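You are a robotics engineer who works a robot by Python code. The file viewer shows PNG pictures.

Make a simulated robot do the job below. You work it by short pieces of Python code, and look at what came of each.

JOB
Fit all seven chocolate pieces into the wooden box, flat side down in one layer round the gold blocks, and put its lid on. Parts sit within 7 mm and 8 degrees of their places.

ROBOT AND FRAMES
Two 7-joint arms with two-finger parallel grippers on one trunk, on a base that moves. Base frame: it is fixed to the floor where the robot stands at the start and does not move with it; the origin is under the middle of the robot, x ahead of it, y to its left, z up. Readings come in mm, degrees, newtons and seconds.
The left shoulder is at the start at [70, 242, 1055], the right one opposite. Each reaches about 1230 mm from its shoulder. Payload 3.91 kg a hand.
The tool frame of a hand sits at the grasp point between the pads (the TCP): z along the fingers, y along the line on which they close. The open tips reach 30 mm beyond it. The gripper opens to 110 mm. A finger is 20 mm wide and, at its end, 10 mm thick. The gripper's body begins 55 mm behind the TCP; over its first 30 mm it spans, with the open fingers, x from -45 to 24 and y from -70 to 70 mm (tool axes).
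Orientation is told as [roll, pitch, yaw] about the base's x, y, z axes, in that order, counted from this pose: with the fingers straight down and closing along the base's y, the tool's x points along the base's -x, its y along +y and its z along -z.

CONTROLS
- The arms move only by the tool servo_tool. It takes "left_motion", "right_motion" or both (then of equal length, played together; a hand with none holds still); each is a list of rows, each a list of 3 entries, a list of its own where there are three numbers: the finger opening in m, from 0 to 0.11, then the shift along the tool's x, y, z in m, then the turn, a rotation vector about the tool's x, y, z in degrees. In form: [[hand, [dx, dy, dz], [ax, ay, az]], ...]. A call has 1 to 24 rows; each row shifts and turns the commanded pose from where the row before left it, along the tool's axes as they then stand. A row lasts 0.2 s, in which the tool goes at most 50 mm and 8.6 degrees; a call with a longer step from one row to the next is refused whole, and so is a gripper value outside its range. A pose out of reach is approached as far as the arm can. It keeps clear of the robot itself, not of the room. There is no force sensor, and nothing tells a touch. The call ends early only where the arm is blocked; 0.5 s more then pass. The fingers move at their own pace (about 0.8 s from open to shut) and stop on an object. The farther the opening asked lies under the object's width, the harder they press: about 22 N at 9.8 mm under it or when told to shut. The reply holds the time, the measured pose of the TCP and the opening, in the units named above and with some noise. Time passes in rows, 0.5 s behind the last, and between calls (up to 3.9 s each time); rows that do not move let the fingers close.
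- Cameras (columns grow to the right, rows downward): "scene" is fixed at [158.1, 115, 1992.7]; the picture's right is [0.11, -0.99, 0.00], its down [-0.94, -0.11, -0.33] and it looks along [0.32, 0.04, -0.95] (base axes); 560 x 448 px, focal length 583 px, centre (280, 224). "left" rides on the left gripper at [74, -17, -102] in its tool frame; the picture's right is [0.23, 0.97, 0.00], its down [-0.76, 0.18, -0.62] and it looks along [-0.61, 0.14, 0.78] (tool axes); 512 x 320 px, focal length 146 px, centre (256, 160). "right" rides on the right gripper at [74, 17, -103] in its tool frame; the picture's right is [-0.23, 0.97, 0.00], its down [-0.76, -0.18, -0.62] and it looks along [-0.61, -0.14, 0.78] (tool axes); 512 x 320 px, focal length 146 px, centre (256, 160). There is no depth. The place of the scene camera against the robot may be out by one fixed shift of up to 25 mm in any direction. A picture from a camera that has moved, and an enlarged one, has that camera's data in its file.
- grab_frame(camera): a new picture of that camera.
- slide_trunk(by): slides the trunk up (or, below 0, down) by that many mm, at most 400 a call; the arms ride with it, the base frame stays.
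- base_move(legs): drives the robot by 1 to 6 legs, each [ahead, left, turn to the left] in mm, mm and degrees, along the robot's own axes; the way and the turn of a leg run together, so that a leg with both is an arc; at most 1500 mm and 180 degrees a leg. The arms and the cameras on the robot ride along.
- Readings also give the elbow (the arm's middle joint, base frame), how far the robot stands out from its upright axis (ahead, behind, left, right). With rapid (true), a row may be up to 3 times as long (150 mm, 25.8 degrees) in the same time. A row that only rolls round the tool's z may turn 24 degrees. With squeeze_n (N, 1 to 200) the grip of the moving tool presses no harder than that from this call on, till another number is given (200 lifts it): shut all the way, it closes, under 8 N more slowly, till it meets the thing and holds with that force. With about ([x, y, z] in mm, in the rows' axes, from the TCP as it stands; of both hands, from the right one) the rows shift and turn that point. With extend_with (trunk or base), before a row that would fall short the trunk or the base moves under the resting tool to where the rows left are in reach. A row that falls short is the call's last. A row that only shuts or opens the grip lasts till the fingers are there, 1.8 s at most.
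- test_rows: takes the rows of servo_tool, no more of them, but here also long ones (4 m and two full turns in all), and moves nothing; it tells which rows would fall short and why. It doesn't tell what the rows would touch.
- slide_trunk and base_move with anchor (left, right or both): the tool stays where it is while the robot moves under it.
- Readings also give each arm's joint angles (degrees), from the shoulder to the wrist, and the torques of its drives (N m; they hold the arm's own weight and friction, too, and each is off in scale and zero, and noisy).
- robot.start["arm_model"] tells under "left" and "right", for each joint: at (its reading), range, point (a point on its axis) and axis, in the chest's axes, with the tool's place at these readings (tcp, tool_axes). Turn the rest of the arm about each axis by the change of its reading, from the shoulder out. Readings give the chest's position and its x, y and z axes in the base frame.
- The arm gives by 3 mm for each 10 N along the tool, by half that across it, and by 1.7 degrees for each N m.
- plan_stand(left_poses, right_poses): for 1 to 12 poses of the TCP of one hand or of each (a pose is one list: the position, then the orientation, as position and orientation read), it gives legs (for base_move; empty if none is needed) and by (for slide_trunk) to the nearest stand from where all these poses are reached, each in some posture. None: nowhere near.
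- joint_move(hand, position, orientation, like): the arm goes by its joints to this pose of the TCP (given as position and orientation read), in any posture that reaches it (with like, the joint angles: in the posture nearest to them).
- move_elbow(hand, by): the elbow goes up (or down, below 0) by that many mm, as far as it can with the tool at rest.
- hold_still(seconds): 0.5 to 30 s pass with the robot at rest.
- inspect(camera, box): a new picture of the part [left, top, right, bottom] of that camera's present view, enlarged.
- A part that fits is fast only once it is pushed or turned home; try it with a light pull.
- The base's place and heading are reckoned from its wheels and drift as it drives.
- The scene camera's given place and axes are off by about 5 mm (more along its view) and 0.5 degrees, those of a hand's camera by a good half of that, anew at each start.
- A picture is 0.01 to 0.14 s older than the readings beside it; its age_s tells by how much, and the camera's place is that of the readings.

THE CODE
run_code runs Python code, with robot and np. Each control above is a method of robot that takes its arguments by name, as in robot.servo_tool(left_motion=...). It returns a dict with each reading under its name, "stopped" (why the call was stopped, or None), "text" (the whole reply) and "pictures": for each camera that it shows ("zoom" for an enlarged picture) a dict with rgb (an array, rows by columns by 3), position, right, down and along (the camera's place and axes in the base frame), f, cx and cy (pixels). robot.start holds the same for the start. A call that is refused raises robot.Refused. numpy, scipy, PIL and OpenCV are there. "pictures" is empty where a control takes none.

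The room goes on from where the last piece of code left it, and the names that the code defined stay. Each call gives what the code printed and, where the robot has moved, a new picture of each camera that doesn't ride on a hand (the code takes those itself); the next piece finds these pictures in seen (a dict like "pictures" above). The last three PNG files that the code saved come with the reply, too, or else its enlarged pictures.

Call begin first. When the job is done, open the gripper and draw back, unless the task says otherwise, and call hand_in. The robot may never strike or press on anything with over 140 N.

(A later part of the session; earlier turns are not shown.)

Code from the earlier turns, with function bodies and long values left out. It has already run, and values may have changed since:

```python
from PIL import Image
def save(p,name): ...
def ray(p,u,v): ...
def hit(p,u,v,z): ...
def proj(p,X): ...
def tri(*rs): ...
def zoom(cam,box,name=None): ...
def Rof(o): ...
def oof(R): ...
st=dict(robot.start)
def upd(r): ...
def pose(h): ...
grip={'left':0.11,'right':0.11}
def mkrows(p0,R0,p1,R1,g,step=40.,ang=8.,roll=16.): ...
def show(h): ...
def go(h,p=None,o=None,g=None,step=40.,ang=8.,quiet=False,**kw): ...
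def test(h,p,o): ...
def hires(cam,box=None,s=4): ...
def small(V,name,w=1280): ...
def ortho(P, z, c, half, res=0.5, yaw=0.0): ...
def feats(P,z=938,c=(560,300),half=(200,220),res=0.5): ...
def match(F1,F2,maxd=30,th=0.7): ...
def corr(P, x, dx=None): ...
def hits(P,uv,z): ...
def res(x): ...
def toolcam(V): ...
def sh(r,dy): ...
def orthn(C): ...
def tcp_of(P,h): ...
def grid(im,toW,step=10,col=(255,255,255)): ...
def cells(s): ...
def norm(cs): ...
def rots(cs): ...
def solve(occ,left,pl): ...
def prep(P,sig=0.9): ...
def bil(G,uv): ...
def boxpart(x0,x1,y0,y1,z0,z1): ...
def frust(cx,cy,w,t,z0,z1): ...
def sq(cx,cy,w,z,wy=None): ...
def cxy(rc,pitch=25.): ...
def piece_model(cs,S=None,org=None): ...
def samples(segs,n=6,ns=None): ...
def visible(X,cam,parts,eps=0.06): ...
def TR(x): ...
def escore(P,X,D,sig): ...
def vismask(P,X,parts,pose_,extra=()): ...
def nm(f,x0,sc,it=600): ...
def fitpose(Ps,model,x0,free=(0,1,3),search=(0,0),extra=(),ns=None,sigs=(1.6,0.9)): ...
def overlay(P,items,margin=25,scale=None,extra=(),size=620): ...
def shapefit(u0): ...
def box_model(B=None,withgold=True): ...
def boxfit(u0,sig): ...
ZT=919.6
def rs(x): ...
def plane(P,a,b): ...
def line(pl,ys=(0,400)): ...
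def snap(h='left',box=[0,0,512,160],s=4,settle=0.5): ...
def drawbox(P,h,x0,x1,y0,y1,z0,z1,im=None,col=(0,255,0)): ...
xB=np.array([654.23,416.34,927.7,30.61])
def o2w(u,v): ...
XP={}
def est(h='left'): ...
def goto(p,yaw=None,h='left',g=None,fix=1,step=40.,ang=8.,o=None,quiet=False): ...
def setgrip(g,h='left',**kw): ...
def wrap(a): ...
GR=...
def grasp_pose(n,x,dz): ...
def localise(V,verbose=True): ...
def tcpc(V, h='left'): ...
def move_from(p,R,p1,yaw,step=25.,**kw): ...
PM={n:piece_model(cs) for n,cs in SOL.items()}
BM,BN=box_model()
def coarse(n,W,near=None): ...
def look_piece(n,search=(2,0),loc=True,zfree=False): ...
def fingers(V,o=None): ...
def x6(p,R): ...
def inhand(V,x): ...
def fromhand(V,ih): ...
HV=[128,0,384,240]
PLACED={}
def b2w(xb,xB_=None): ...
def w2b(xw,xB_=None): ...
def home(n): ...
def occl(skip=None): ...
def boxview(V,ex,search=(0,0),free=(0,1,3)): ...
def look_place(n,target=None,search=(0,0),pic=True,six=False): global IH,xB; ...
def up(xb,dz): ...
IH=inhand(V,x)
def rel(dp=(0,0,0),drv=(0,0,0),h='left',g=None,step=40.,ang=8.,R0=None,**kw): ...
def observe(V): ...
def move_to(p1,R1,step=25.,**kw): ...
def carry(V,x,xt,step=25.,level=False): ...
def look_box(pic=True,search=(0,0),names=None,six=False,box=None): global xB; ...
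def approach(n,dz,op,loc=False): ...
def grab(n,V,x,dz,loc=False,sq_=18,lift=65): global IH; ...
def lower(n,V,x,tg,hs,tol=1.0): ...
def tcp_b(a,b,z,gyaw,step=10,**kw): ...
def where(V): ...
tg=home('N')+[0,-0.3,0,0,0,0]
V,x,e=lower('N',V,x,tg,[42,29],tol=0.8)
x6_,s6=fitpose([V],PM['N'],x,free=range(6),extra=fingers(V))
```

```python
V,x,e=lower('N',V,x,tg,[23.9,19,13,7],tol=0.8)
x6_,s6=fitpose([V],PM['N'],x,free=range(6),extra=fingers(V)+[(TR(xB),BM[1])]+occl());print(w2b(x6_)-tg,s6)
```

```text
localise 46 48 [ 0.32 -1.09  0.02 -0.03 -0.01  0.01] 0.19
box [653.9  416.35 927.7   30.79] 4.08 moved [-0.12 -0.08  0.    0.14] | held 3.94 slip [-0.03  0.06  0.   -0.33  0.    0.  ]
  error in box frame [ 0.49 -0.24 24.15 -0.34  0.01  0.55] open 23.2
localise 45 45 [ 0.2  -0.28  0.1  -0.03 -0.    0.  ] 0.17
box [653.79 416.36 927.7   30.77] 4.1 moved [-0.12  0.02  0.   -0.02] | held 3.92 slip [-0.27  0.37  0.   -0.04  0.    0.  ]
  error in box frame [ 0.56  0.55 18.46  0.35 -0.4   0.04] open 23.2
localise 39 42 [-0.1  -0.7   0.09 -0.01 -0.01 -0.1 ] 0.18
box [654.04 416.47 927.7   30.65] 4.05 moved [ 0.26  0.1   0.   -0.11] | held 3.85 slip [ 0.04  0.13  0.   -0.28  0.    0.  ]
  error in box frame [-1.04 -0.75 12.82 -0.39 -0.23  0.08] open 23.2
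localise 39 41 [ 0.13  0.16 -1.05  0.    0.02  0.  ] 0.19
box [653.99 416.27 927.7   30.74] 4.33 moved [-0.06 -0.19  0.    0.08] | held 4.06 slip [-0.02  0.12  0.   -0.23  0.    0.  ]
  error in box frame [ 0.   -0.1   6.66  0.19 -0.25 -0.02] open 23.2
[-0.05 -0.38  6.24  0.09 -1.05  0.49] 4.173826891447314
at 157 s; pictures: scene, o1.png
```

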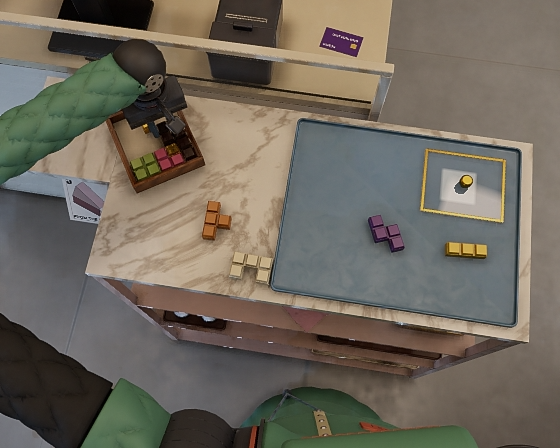

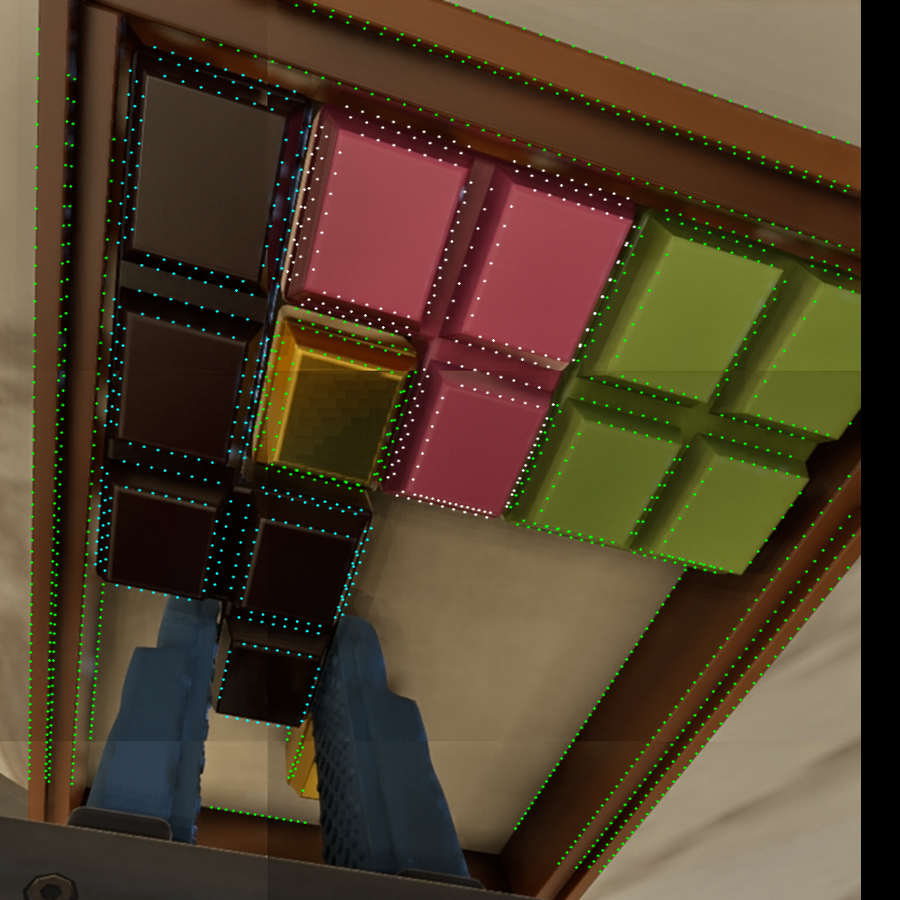

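```python
carry(V,x,b2w(up(tg,0.8)),step=3)
V,x,e=look_place('N',tg,pic=False);observe(V)
setgrip(0.030)
rel([0,0,22],step=6);rel([0,0,48],step=25)
PLACED['N']=home('N')
V=look_box()
```

```text
localise 49 50 [-0.45 -0.26 -0.03 -0.01  0.02 -0.02] 0.18
box [654.01 416.3  927.7   30.71] 3.98 moved [ 0.03  0.03  0.   -0.03] | held 4.23 slip [-0.03  0.13  0.   -0.3   0.    0.  ]
  error in box frame [ 0.3   0.2   1.43  0.12 -0.12  0.05] open 23.2
opening 29.9
localise 58 62 [-0.04  0.26 -0.84 -0.01 -0.05  0.06] 0.16
box [654.12 416.35 927.7   30.66] 4.56 moved [ 0.11  0.05  0.   -0.05]
   L off [-0.51 -0.67  0.   -0.08  0.    0.  ] score 3.89 198
   O off [-0.36 -0.95  0.   -0.06  0.    0.  ] score 3.63 204
   N off [ 0.19 -0.53  0.    0.36  0.    0.  ] score 4.67 293
at 162 s; pictures: scene, o1.png
```

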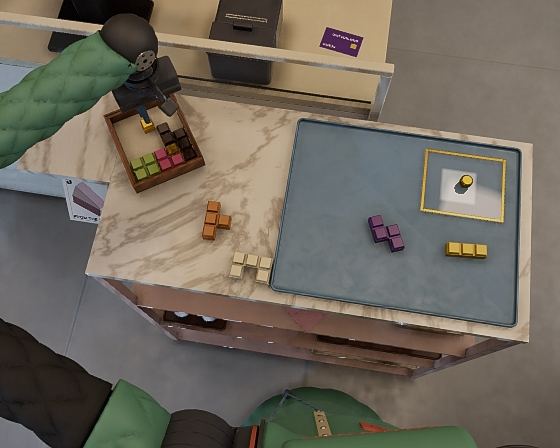

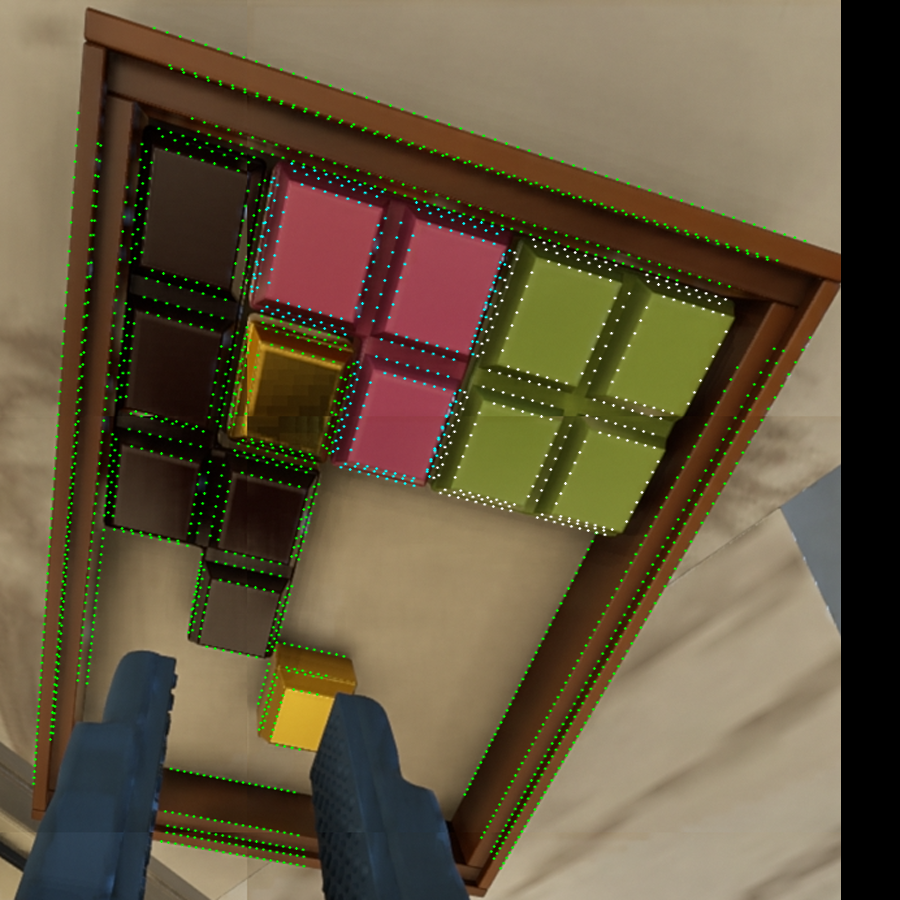

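```python
GR['I']=(61.5,0,0,73.7);XP['I']=np.r_[XP['I'][:2],923.8,wrap(XP['I'][3]+180)]
rel([-40,0,40])
test('left',[488,-199,958],[0,0,1])
V,x,s=approach('I',34,0.092);print(st['left_elbow'])
```

```text
every row is in reach
at [ 488.35 -198.3  1022.34] [-0.03  0.16  0.89] open 92.0 q [127.0, 8.0, -103.4, 115.5, 121.3, -69.2, 98.2]
I at [ 487.97 -198.02  926.39    1.05] score 4.27 | tcp [ 488.26 -198.32 1022.95] [-0.07  0.1   0.87]
  shift [-0.49  0.76  2.59  0.03]
I at [ 488.09 -197.94  924.8     1.14] score 3.91 | tcp [ 486.51 -197.85  986.94] [-0.02 -0.04  0.84]
  shift [ 0.13  0.08 -1.59  0.08]
[513.1, 273.2, 1363.5]
at 169 s; pictures: scene, o1.png
```

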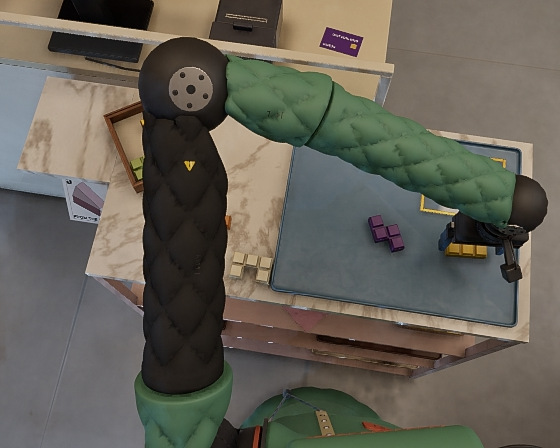

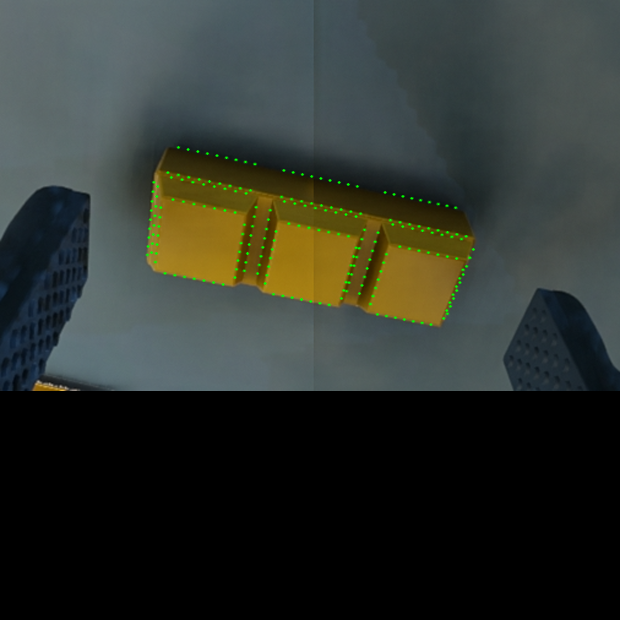

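```python
V,x,x6_=grab('I',V,x,33.5,sq_=18)
assert abs(st['left_opening']-73)<2
tg=home('I')+[0.3,0,0,0,0,0]
carry(V,x,b2w(up(tg-[40,0,0,0,0,0],64)),step=30)
V,x,e=look_place('I',tg,search=(2,0));show('left')
V,x,e=lower('I',V,x,tg,[45,29],tol=0.8)
Za=zoom('scene',[80,0,240,128],'a.png')
```

```text
before closing [ 487.2  -198.37  925.46    1.29] 3.65 in hand [-1.06 -0.28 33.31]
opening 73.1
closed [ 487.95 -197.05  923.17    1.29] 3.84 in hand [-0.99  0.22 33.31] 73.1
lifted: 6dof change [ 0.87  0.23 -0.28  0.44  0.84 -1.45] 3.97  3dof [ 0.38  0.01  0.   -0.    0.    0.  ] 3.87 73.1
localise 67 76 [-0.81  0.75 -0.37  0.04 -0.03 -0.  ] 0.19
box [654.09 416.26 927.7   30.61] 4.6 moved [-0.03 -0.1   0.   -0.05] | held 3.61 slip [-0.11 -0.07  0.    0.44  0.    0.  ]
  error in box frame [-38.25   1.46  62.42   0.62  -0.22   0.24] open 73.1
left [673.3, 428.5, 1023.8] [0.0, 0.2, 30.9] open 73.1 q [131.5, 66.8, -121.9, 111.7, 106.6, -90.7, 71.5] t 180.4
localise 37 42 [0.29 1.3  0.11 0.03 0.   0.09] 0.17
box [653.93 416.2  927.7   30.7 ] 4.24 moved [-0.17 -0.06  0.    0.08] | held 3.77 slip [-0.32 -0.16  0.   -0.09  0.    0.  ]
  error in box frame [-0.92 -1.77 44.71 -0.43 -0.37 -0.03] open 73.1
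localise 29 29 [ 0.03 -0.22 -0.28 -0.02 -0.01 -0.02] 0.18
box [653.99 416.08 927.7   30.74] 4.17 moved [ 0.07 -0.12  0.    0.04] | held 3.88 slip [-0.29 -0.2   0.   -0.06  0.    0.  ]
  error in box frame [-0.34 -0.86 27.97 -0.44 -0.31  0.02] open 73.1
localise: too few 22
box [653.06 416.84 927.7   30.69] 4.21 moved [-0.94  0.76  0.   -0.05] | held 3.86 slip [-0.3  -0.19  0.   -0.05  0.    0.  ]
  error in box frame [-0.14 -0.46 29.55  0.03 -0.02  0.4 ] open 73.1
at 185 s; pictures: scene, o2.png, o1.png, a.png
```

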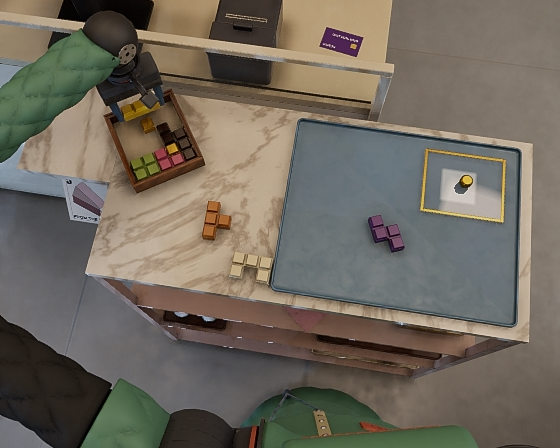

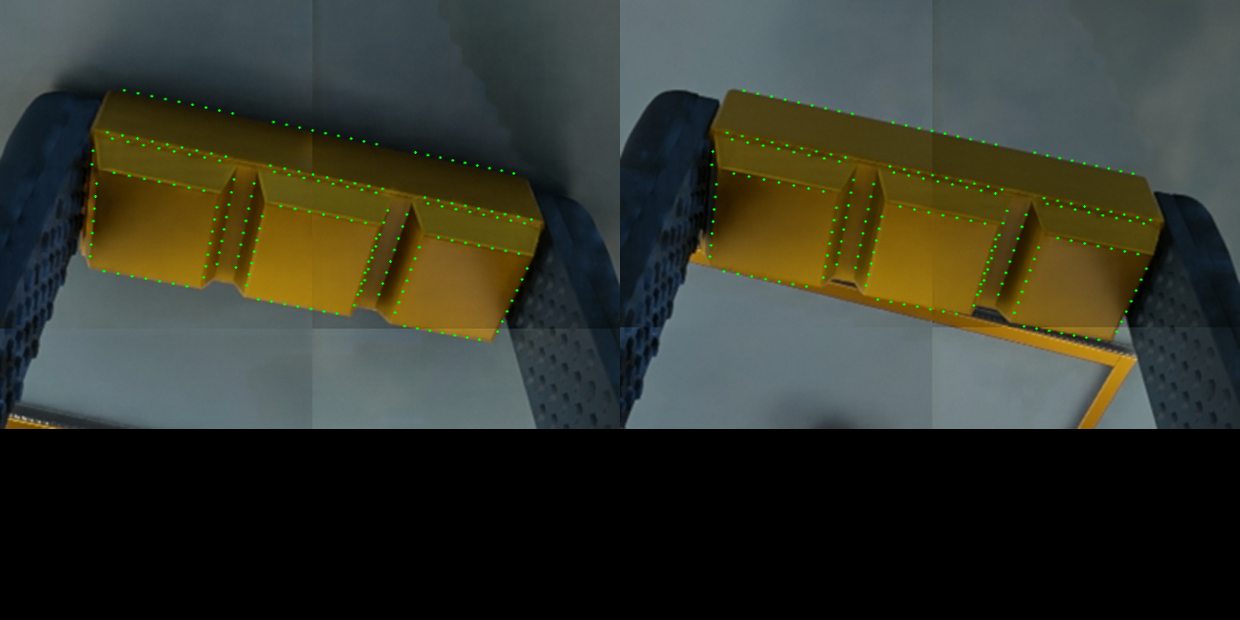

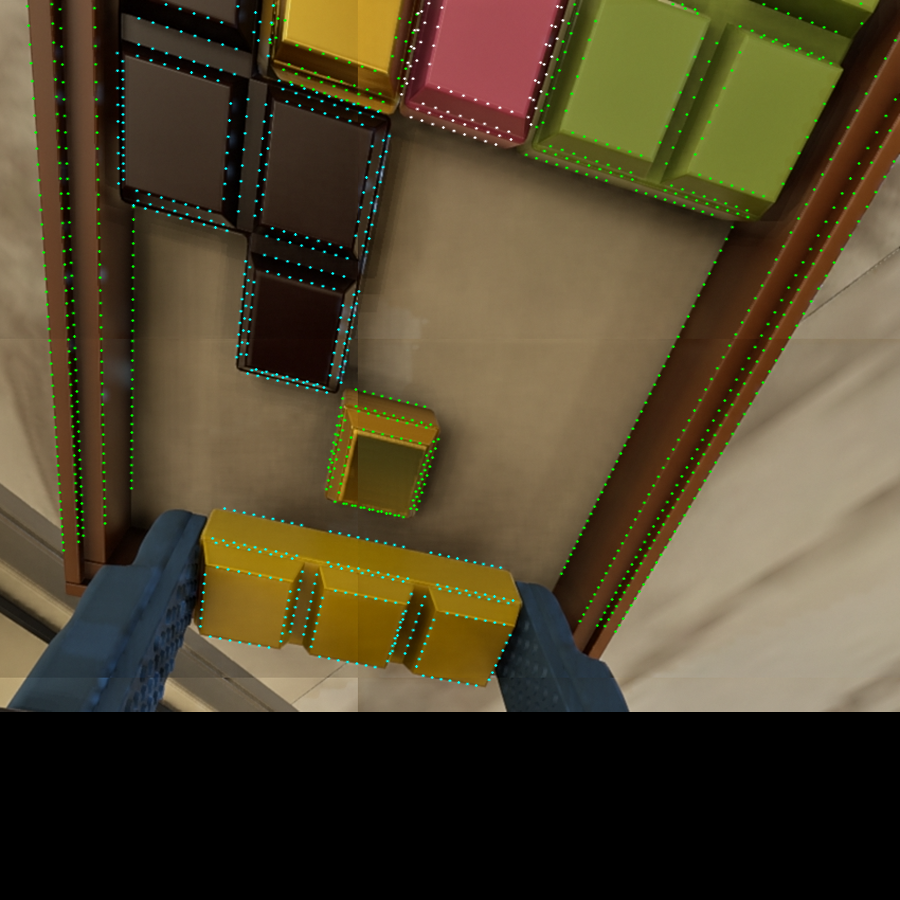

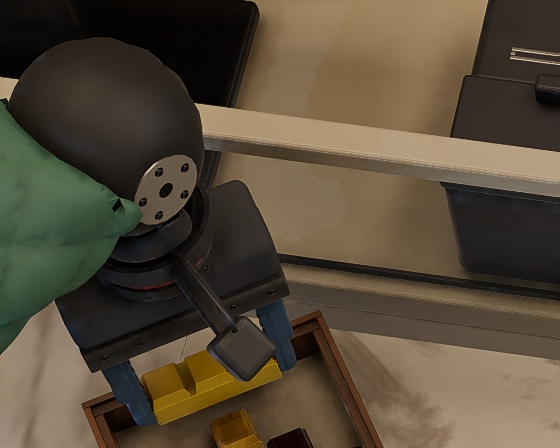

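```python
def combo():
    segs=[BM[0]];parts=list(BM[1]);ns=list(BN)
    for k,xb in PLACED.items():
        p,R=TR(xb);segs.append(PM[k][0]@R.T+p);ns+=[4]*len(PM[k][0])
        for H in PM[k][1]:
            n=H[:,:3]@R.T;parts.append(np.c_[n,H[:,3]+n@p])
    return (np.vstack(segs),parts),ns
def loc_box(V,ex):
    M,ns=combo();xb,s=fitpose([V],M,xB,search=(1,0),free=(0,1,2,3),extra=ex,ns=ns)
    p,R=TR(xb);q,Q=TR(xB);D=Q@R.T;W=dict(V);W['position']=q+D@(V['position']-p)
    for k in('right','down','along'): W[k]=D@V[k]
    print('on box',xb-xB,round(s,2));return W
_localise=localise
def view_in_box(n=None):
    V0=snap(box=HV);V=_localise(V0)
    if V is V0:
        ex=fingers(V)+([(TR(fromhand(V,IH)),PM[n][1])] if n else []);V=loc_box(V,ex)
    return V
def look_place(n,target=None,search=(0,0),pic=True,six=False):
    global xB,IH
    V=view_in_box(n);fx=fingers(V);x0=fromhand(V,IH)
    x,s=fitpose([V],PM[n],x0,extra=fx+[(TR(xB),BM[1])]+occl(),free=range(6) if six else (0,1,3))
    xb,sb=boxview(V,fx+[(TR(x),PM[n][1])],search)
    print('box',xb,round(sb,2),'moved',xb-xB,'| held',round(s,2),'slip',x-x0)
    e=w2b(x,xb)-(home(n) if target is None else target);e[3]=wrap(e[3]);print('  error in box frame',e,'open',st['left_opening'])
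    xB=xB+0.5*(xb-xB) if np.abs(xb-xB).max()<0.6 else xb
    if pic:
        im=overlay(V,[(BM,xB),(PM[n],x)]+[(PM[k],b2w(v)) for k,v in PLACED.items()],extra=fx+[(TR(x),PM[n][1]),(TR(xB),BM[1])]+occl(),size=900);Image.fromarray(im).save('o1.png')
    return V,x,e
xB=np.array([654.1,416.25,927.7,30.66])
V,x,e=look_place('I',tg)
V,x,e=lower('I',V,x,tg,[23.9,18,9],tol=0.8)
```

```text
localise 31 32 [ 0.9  -0.57  0.2  -0.03 -0.03 -0.01] 0.17
box [654.29 416.36 927.7   30.6 ] 4.22 moved [ 0.19  0.11  0.   -0.06] | held 3.85 slip [-0.3  -0.2   0.   -0.05  0.    0.  ]
  error in box frame [-0.45 -0.39 29.74  0.1  -0.06  0.39] open 73.1
localise: too few 23
on box [-0.02 -0.3  -0.85  0.01] 4.23
box [654.19 416.28 927.7   30.63] 4.2 moved [-0.   -0.03  0.   -0.  ] | held 3.96 slip [-0.27 -0.2   0.   -0.06  0.    0.  ]
  error in box frame [ 0.69 -0.76 23.47  0.11 -0.25 -0.02] open 73.1
localise: too few 24
on box [-0.04 -0.24  0.51  0.05] 4.31
box [654.16 416.25 927.7   30.65] 4.32 moved [-0.03 -0.04  0.    0.02] | held 3.85 slip [-0.27 -0.18  0.    0.02  0.    0.  ]
  error in box frame [ 0.39 -0.1  18.05  0.17 -0.19 -0.03] open 73.1
localise: too few 14
on box [-0.19 -0.91  0.63  0.03] 4.38
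box [654.19 416.26 927.7   30.67] 4.5 moved [ 0.01 -0.01  0.    0.03] | held 3.8 slip [-0.24 -0.1   0.    0.16  0.    0.  ]
  error in box frame [ 0.8   0.39  8.68 -0.11 -0.12  0.09] open 73.1
at 190 s; pictures: scene, o1.png
```

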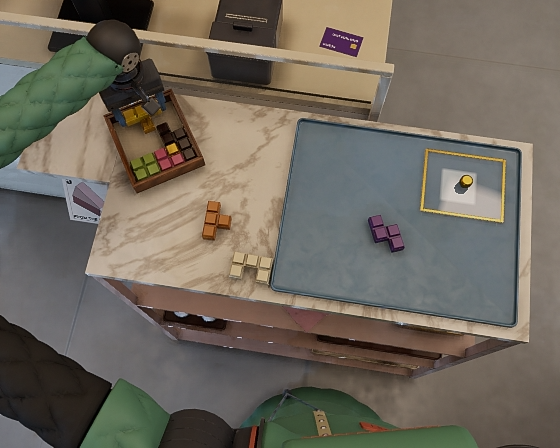

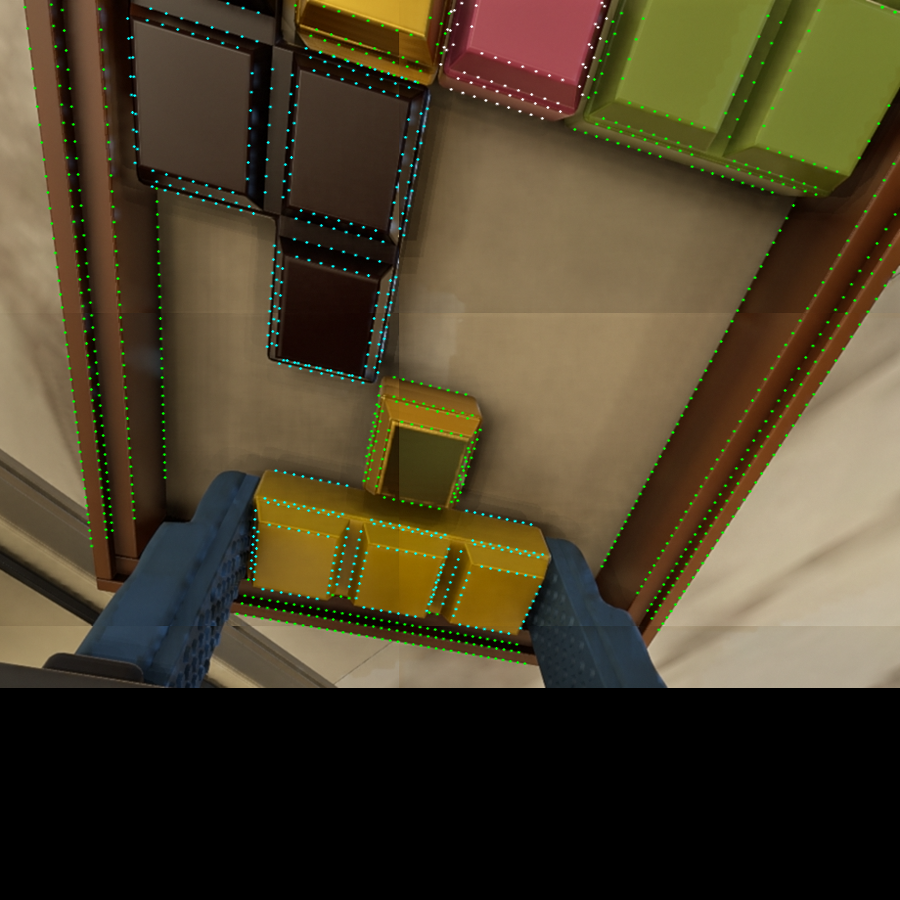

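```python
def look_box(pic=True,search=(0,0),names=None,six=False):
    global xB
    V=view_in_box();fx=fingers(V);observe(V)
    xb,sb=boxview(V,fx,search);print('box',xb,round(sb,2),'moved',xb-xB);xB=xb
    for k in (names or list(PLACED)):
        ex=fx+[(TR(xB),BM[1])]+occl(k)
        X,D=samples(PM[k][0]);nv=vismask(V,X,PM[k][1],b2w(PLACED[k]),ex).sum()
        if nv<90: print('  ',k,'hardly seen');continue
        x,s=fitpose([V],PM[k],b2w(PLACED[k]),extra=ex,free=range(6) if six else (0,1,3));xb=w2b(x)
        print('  ',k,'off',xb-home(k),'score',round(s,2),nv)
        if not six: PLACED[k]=xb
    if pic:
        im=overlay(V,[(BM,xB)]+[(PM[k],b2w(v)) for k,v in PLACED.items()],extra=fx+[(TR(xB),BM[1])]+occl(),size=900);Image.fromarray(im).save('o1.png')
    return V
tg=home('I')+[0.6,0.3,0,0,0,0]
carry(V,x,b2w(up(tg,0.7)),step=3)
V,x,e=look_place('I',tg,pic=False);observe(V)
setgrip(0.080)
rel([0,0,22],step=6);rel([0,0,18],step=18);rel([-15,-9,25])
PLACED['I']=home('I')
V=look_box()
```

```text
localise: too few 10
on box [ 0.59 -0.26  0.95 -0.11] 4.26
box [654.16 416.17 927.7   30.75] 4.43 moved [-0.02 -0.1   0.    0.1 ] | held 4.12 slip [-0.15 -0.07  0.    0.21  0.    0.  ]
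  error in box frame [ 0.56 -0.65  0.15 -0.17 -0.09  0.04] open 73.1
opening 80.1
localise 56 62 [-0.03  0.14  0.09  0.01 -0.    0.03] 0.16
box [654.   416.26 927.7   30.62] 4.81 moved [-0.17  0.04  0.   -0.08]
   L off [-0.42 -0.69  0.    0.11  0.    0.  ] score 4.31 130
   O off [-0.31 -0.8   0.    0.04  0.    0.  ] score 4.06 201
   N off [ 0.29 -0.51  0.    0.19  0.    0.  ] score 5.1 265
   I off [ 1.54  0.07  0.   -0.34  0.    0.  ] score 5.09 168
at 195 s; pictures: scene, o1.png
```

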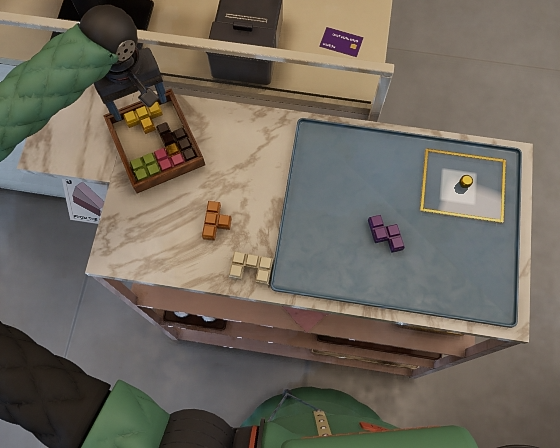

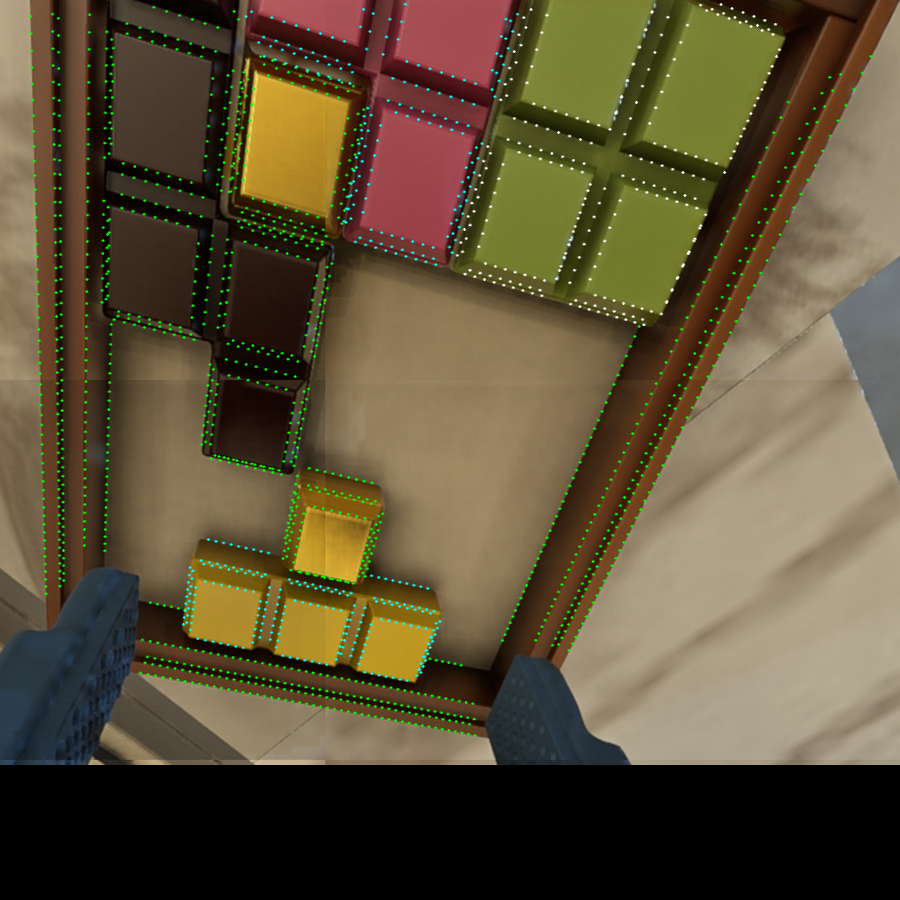

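```python
GR['S']=(11.5,25,180,23.7);XP['S'][2]=924
rel([-40,0,40])
V,x,s=approach('S',34,0.040)
assert s>3.2
```

```text
at [ 529.58  -29.2  1021.59] [-0.19 -0.17 19.33] open 40.1 q [128.4, 26.5, -109.1, 124.9, 118.2, -71.4, 107.3]
S at [ 506.65  -49.02  923.77 -160.97] score 3.58 | tcp [ 529.42  -29.39 1021.32] [-0.2  -0.14 19.35]
  shift [-0.37 -0.16 -0.23 -0.42]
S at [ 507.93  -48.98  924.5  -161.28] score 3.64 | tcp [528.42 -29.32 987.01] [-0.08 -0.25 18.82]
  shift [ 1.28  0.04  0.73 -0.31]
at 201 s; pictures: scene, o1.png
```

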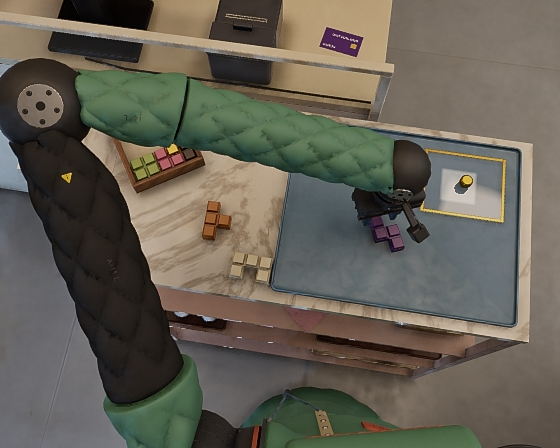

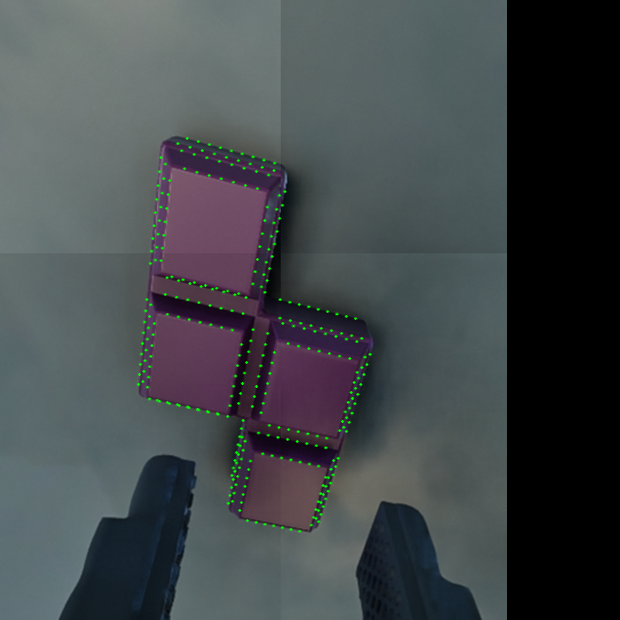

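```python
V,x,x6_=grab('S',V,x,33.5,sq_=25)
assert abs(st['left_opening']-23)<2
tg=home('S')+[0.5,0.3,0,0,0,0]
carry(V,x,b2w(up(tg-[15,0,0,0,0,0],64)),step=25)
V,x,e=look_place('S',tg,search=(2,0));show('left')
V,x,e=lower('S',V,x,tg,[44,29],tol=0.8)
x6_,s6=fitpose([V],PM['S'],x,free=range(6),extra=fingers(V));print(w2b(x6_)-tg,s6)
```

```text
before closing [ 506.57  -48.8   924.34 -160.93] 3.6 in hand [ 25.42 -12.42  34.01]
opening 22.9
closed [ 506.14  -48.05  923.87 -160.9 ] 3.49 in hand [ 25.62 -12.31  33.92] 22.8
lifted: 6dof change [ 0.12 -0.32 -0.4  -0.31  0.85 -0.37] 3.55  3dof [-0.1  -0.09  0.    0.26  0.    0.  ] 3.45 22.8
localise 224 230 [-0.12  0.67 -0.34  0.03  0.01  0.03] 0.17
box [654.09 416.03 927.7   30.62] 4.85 moved [ 0.09 -0.22  0.   -0.01] | held 3.87 slip [-0.12 -0.04  0.   -0.05  0.    0.  ]
  error in box frame [-15.97   1.07  61.34  -0.03  -0.18   0.24] open 22.8
left [637.0, 435.5, 1023.2] [0.4, 0.1, -149.8] open 22.8 q [117.1, 72.9, -102.6, 116.2, 102.7, -97.9, -106.5] t 211.6
localise 96 100 [ 0.14  1.07  1.16  0.03 -0.03 -0.09] 0.19
box [654.07 416.   927.7   30.65] 4.89 moved [ 0.02 -0.15  0.    0.02] | held 3.87 slip [-0.12 -0.04  0.   -0.06  0.    0.  ]
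  error in box frame [-0.76  0.75 44.66 -0.06 -0.18  0.27] open 22.8
localise 44 47 [ 0.85  1.35 -0.54  0.09 -0.01 -0.05] 0.18
box [654.11 416.   927.7   30.65] 4.58 moved [ 0.05 -0.07  0.    0.02] | held 3.79 slip [-0.12 -0.04  0.   -0.06  0.    0.  ]
  error in box frame [-0.17 -1.04 28.28 -0.06  0.07  0.79] open 22.8
localise 37 38 [-0.11  1.04  0.18  0.1   0.02 -0.05] 0.17
box [654.06 415.97 927.7   30.68] 4.55 moved [-0.03 -0.06  0.    0.03] | held 3.77 slip [-0.11 -0.02  0.   -0.12  0.    0.  ]
  error in box frame [ 0.13 -0.45 30.11 -0.13  0.34  0.22] open 22.8
[ 0.1  -0.39 30.02 -0.14  0.59  0.09] 3.783502289203899
at 216 s; pictures: scene, o2.png, o1.png
```

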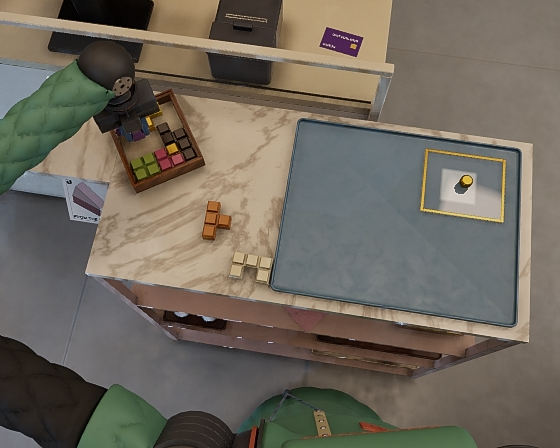

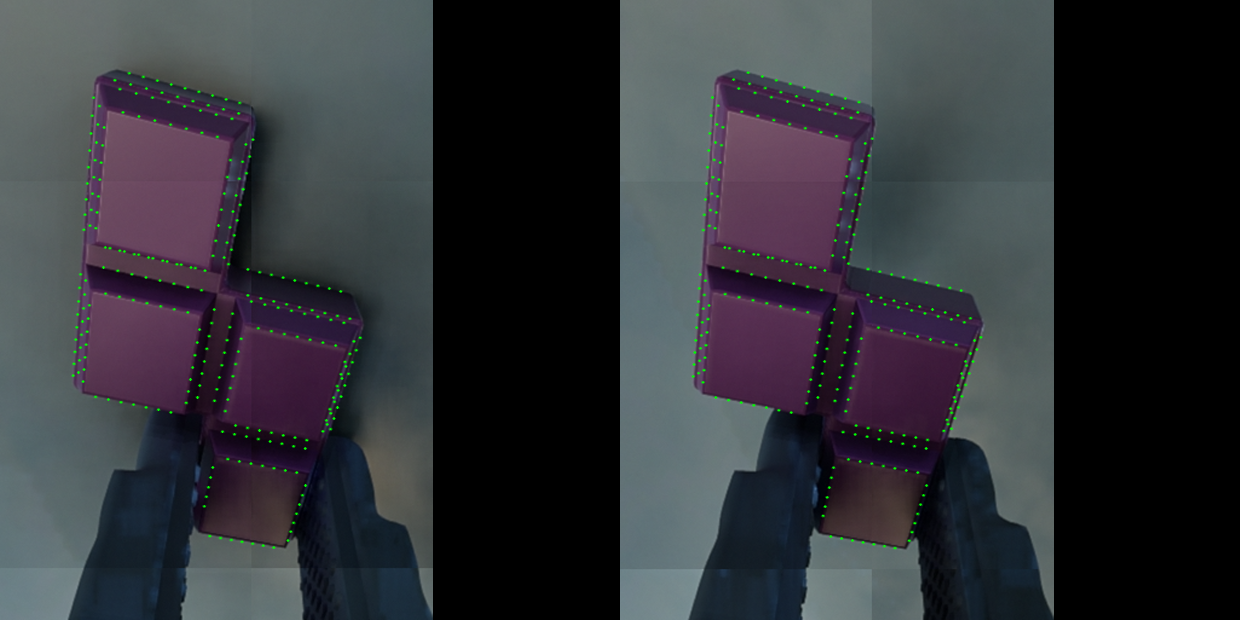

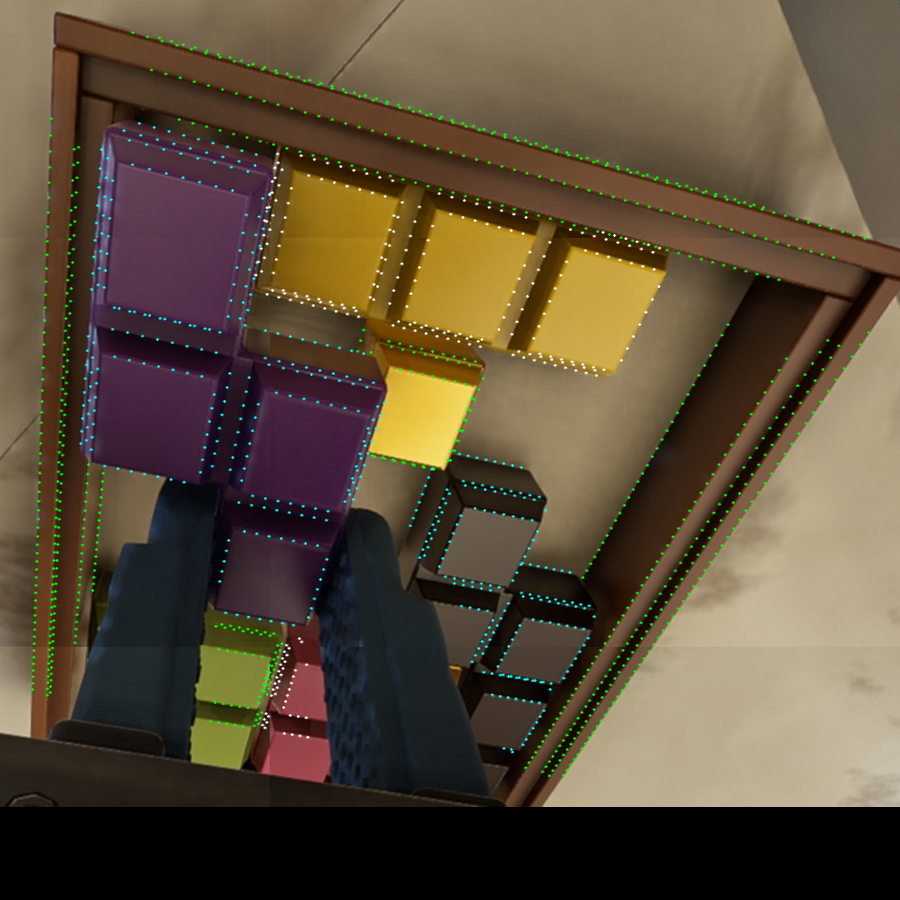

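```python
tg=home('S')+[0.3,0.3,0,0,0,0]
V,x,e=lower('S',V,x,tg,[24.5,19,13,7],tol=0.8)
x6_,s6=fitpose([V],PM['S'],x,free=range(6),extra=fingers(V)+[(TR(xB),BM[1])]+occl());print(w2b(x6_)-tg,s6)
```

```text
localise 34 38 [-0.19  0.14 -0.19  0.02  0.   -0.03] 0.19
box [654.21 415.95 927.7   30.65] 4.62 moved [ 0.14 -0.05  0.   -0.01] | held 3.68 slip [-0.11 -0.03  0.   -0.1   0.    0.  ]
  error in box frame [ 0.01 -0.1  25.24 -0.13  0.39  0.23] open 22.8
localise 24 26 [-0.95  1.42 -1.1   0.02  0.03 -0.02] 0.18
box [654.16 416.05 927.7   30.67] 4.68 moved [0.02 0.07 0.   0.02] | held 3.69 slip [-0.1  -0.03  0.   -0.18  0.    0.  ]
  error in box frame [-0.06 -0.11 18.52 -0.2  -0.07  0.54] open 22.8
localise: too few 16
on box [ 0.68 -0.19  0.52 -0.  ] 4.57
box [654.18 415.92 927.7   30.69] 4.67 moved [ 0.03 -0.09  0.    0.03] | held 3.6 slip [-0.09 -0.02  0.   -0.23  0.    0.  ]
  error in box frame [ 0.15  0.02 12.98 -0.23 -0.17  0.5 ] open 22.8
localise: too few 22
on box [-0.87 -1.62  0.53 -0.03] 4.49
box [654.18 415.88 927.7   30.7 ] 4.58 moved [ 0.01 -0.08  0.    0.03] | held 3.76 slip [-0.03 -0.08  0.   -0.38  0.    0.  ]
  error in box frame [ 0.15  0.1   7.21  0.14 -0.15  0.43] open 22.8
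[ 0.08 -0.    6.84 -0.08 -0.08  0.1 ] 3.7552479436329453
at 221 s; pictures: scene, o1.png
```

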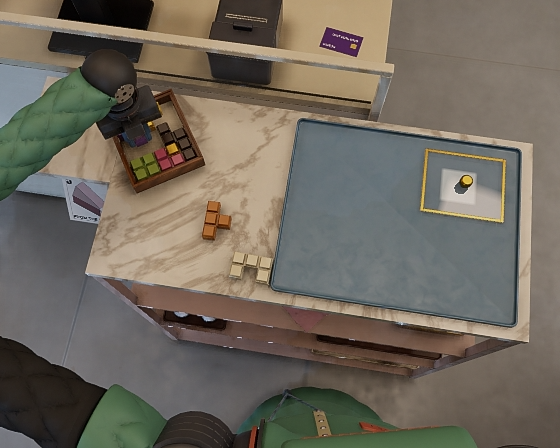

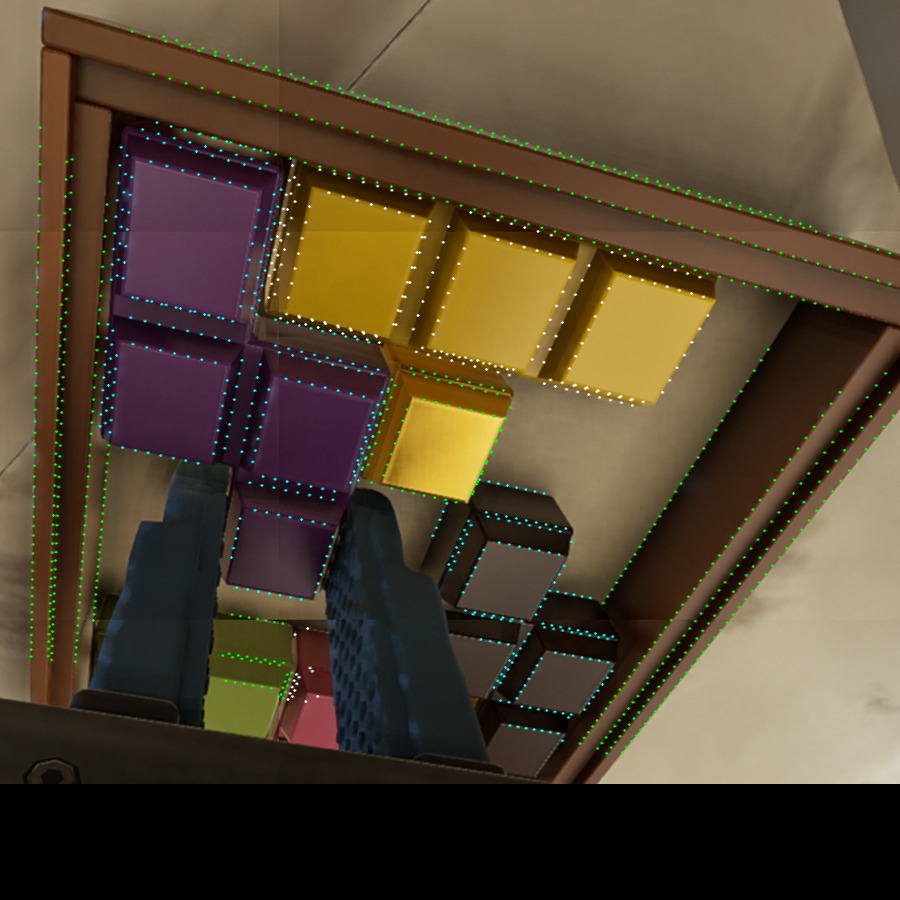

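```python
tg=home('S')+[0.5,0.1,0,0,0,0]
carry(V,x,b2w(up(tg,0.7)),step=3)
V,x,e=look_place('S',tg,pic=False);observe(V)
setgrip(0.029)
rel([0,0,22],step=6);rel([0,0,48],step=25)
PLACED['S']=home('S')
V=look_box()
```

```text
localise: too few 11
on box [ 0.14 -1.01  0.62 -0.03] 4.48
box [654.18 415.88 927.7   30.71] 4.53 moved [ 0.01 -0.05  0.    0.02] | held 3.94 slip [-0.03 -0.08  0.   -0.42  0.    0.  ]
  error in box frame [-0.28  0.09  1.97  0.08  0.42  0.42] open 22.8
opening 28.9
localise 253 258 [-0.19  0.93 -0.67  0.05 -0.01  0.04] 0.19
box [653.97 416.08 927.7   30.66] 4.98 moved [-0.21  0.18  0.   -0.04]
   L hardly seen
   O off [-0.14 -1.4   0.   -0.53  0.    0.  ] score 4.27 100
   N off [ 0.14 -0.57  0.    0.32  0.    0.  ] score 5.01 149
   I off [ 1.55  0.09  0.   -0.25  0.    0.  ] score 4.53 185
   S off [-0.01 -0.17  0.    0.24  0.    0.  ] score 4.16 246
at 225 s; pictures: scene, o1.png
```

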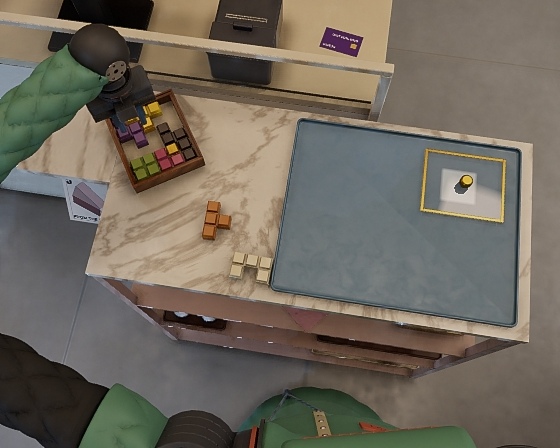

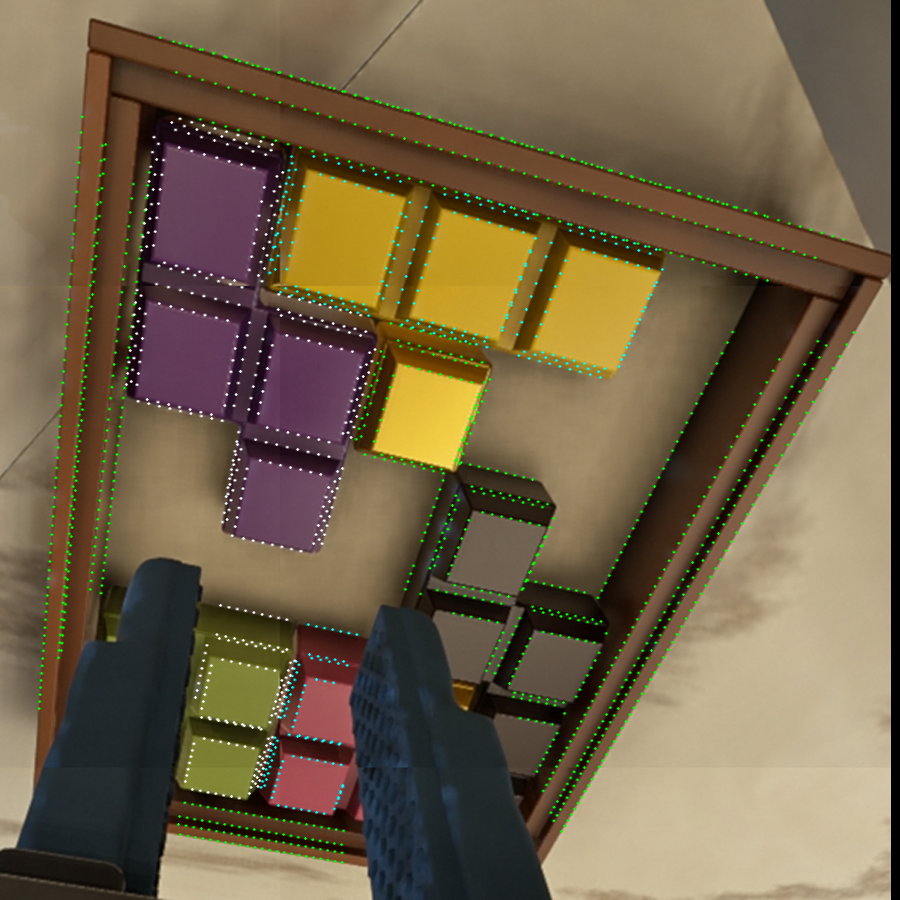

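```python
GR['T']=(37.5,-24.5,90,23.7);XP['T'][2]=ZT
PLACED['O']=home('O')+[-0.35,-0.8,0,0,0,0]
rel([-30,-20,35])
V,x,s=approach('T',38,0.040,loc=True)
p0,R0=est()
def testpath(poses):
    rows=[];p,R=est()
    for q,yaw in poses:
        R1=Rof([0,0,yaw]);rows+=mkrows(p,R,np.array(q,float),R1,grip['left'],150,25);p,R=np.array(q,float),R1
    print(len(rows),robot.test_rows(left_motion=rows)['text'])
testpath([([500,258,1030],-91),([600,350,1030],15),([699,414,1030],120.6),([699,414,978],120.6)])
```

```text
at [ 500.65  256.87 1020.24] [ -0.    -0.32 -91.47] open 40.1 q [124.0, 64.8, -105.0, 136.8, 111.2, -90.4, -21.1]
localise 564 579 [ 0.09 -0.17 -0.18  0.07  0.05  0.02] 0.15
T at [501.45 275.65 919.6  178.46] score 4.18 | tcp [ 500.63  256.74 1021.17] [  0.01  -0.27 -91.45]
  shift [ 0.07 -0.16  0.   -0.11]
localise 453 470 [ 0.24 -0.05  0.08 -0.03  0.01  0.  ] 0.15
T at [501.42 275.87 919.6  178.56] score 4.33 | tcp [501.44 257.61 981.06] [ -0.16  -0.18 -91.48]
  shift [-0.03  0.22  0.    0.1 ]
12 every row is in reach
at 232 s; pictures: scene, o1.png
```

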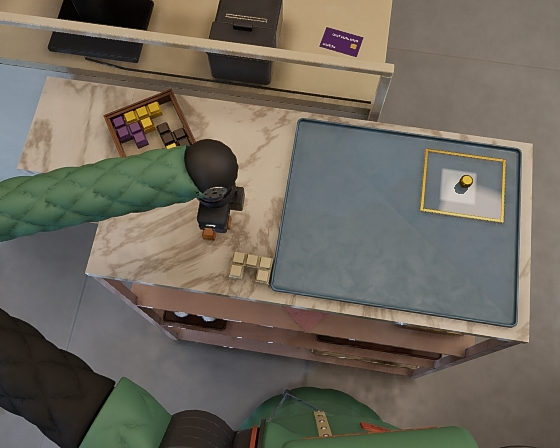

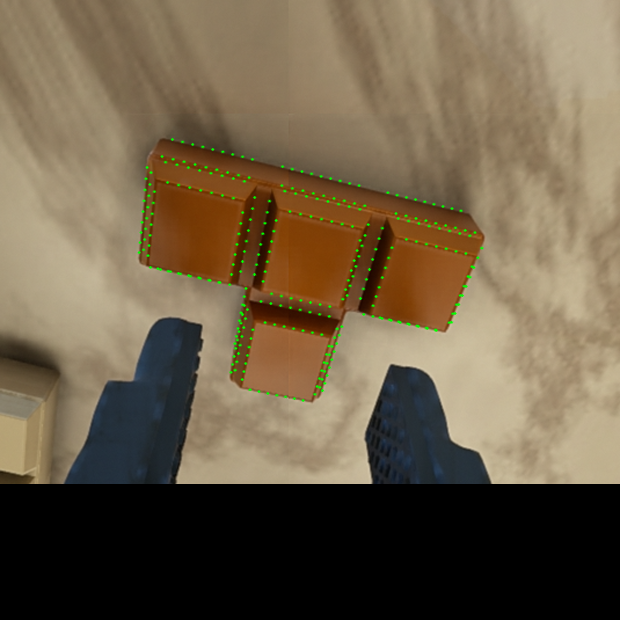

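```python
V,x,x6_=grab('T',V,x,38,loc=True,sq_=25,lift=20)
upd(robot.hold_still(seconds=2))
V=localise(snap(box=HV));x0=fromhand(V,IH);x6_,s6=fitpose([V],PM['T'],x0,free=range(6),extra=fingers(V));print(x6_-x0,s6,st['left_opening'])
```

```text
localise 509 515 [ 0.36  0.41 -0.26  0.04 -0.01  0.04] 0.14
before closing [501.4  275.59 919.6  178.56] 4.14 in hand [18.38  0.35 38.98]
opening 22.6
localise 528 537 [ 0.39  0.35 -0.34  0.05 -0.02  0.04] 0.15
closed [501.33 275.76 919.64 178.28] 4.05 in hand [18.54  0.36 38.98] 22.6
localise 537 556 [-0.56 -0.38 -0.27  0.03  0.05  0.02] 0.14
lifted: 6dof change [ 0.03 -0.02  0.28  0.37  0.86  0.05] 4.28  3dof [-0.01 -0.03  0.   -0.04  0.    0.  ] 4.16 22.6
localise 595 612 [-0.66 -0.4  -0.25  0.02  0.04  0.02] 0.14
[0.03 0.01 0.27 0.42 0.84 0.07] 4.297723990851766 22.6
at 238 s; pictures: scene, o2.png
```

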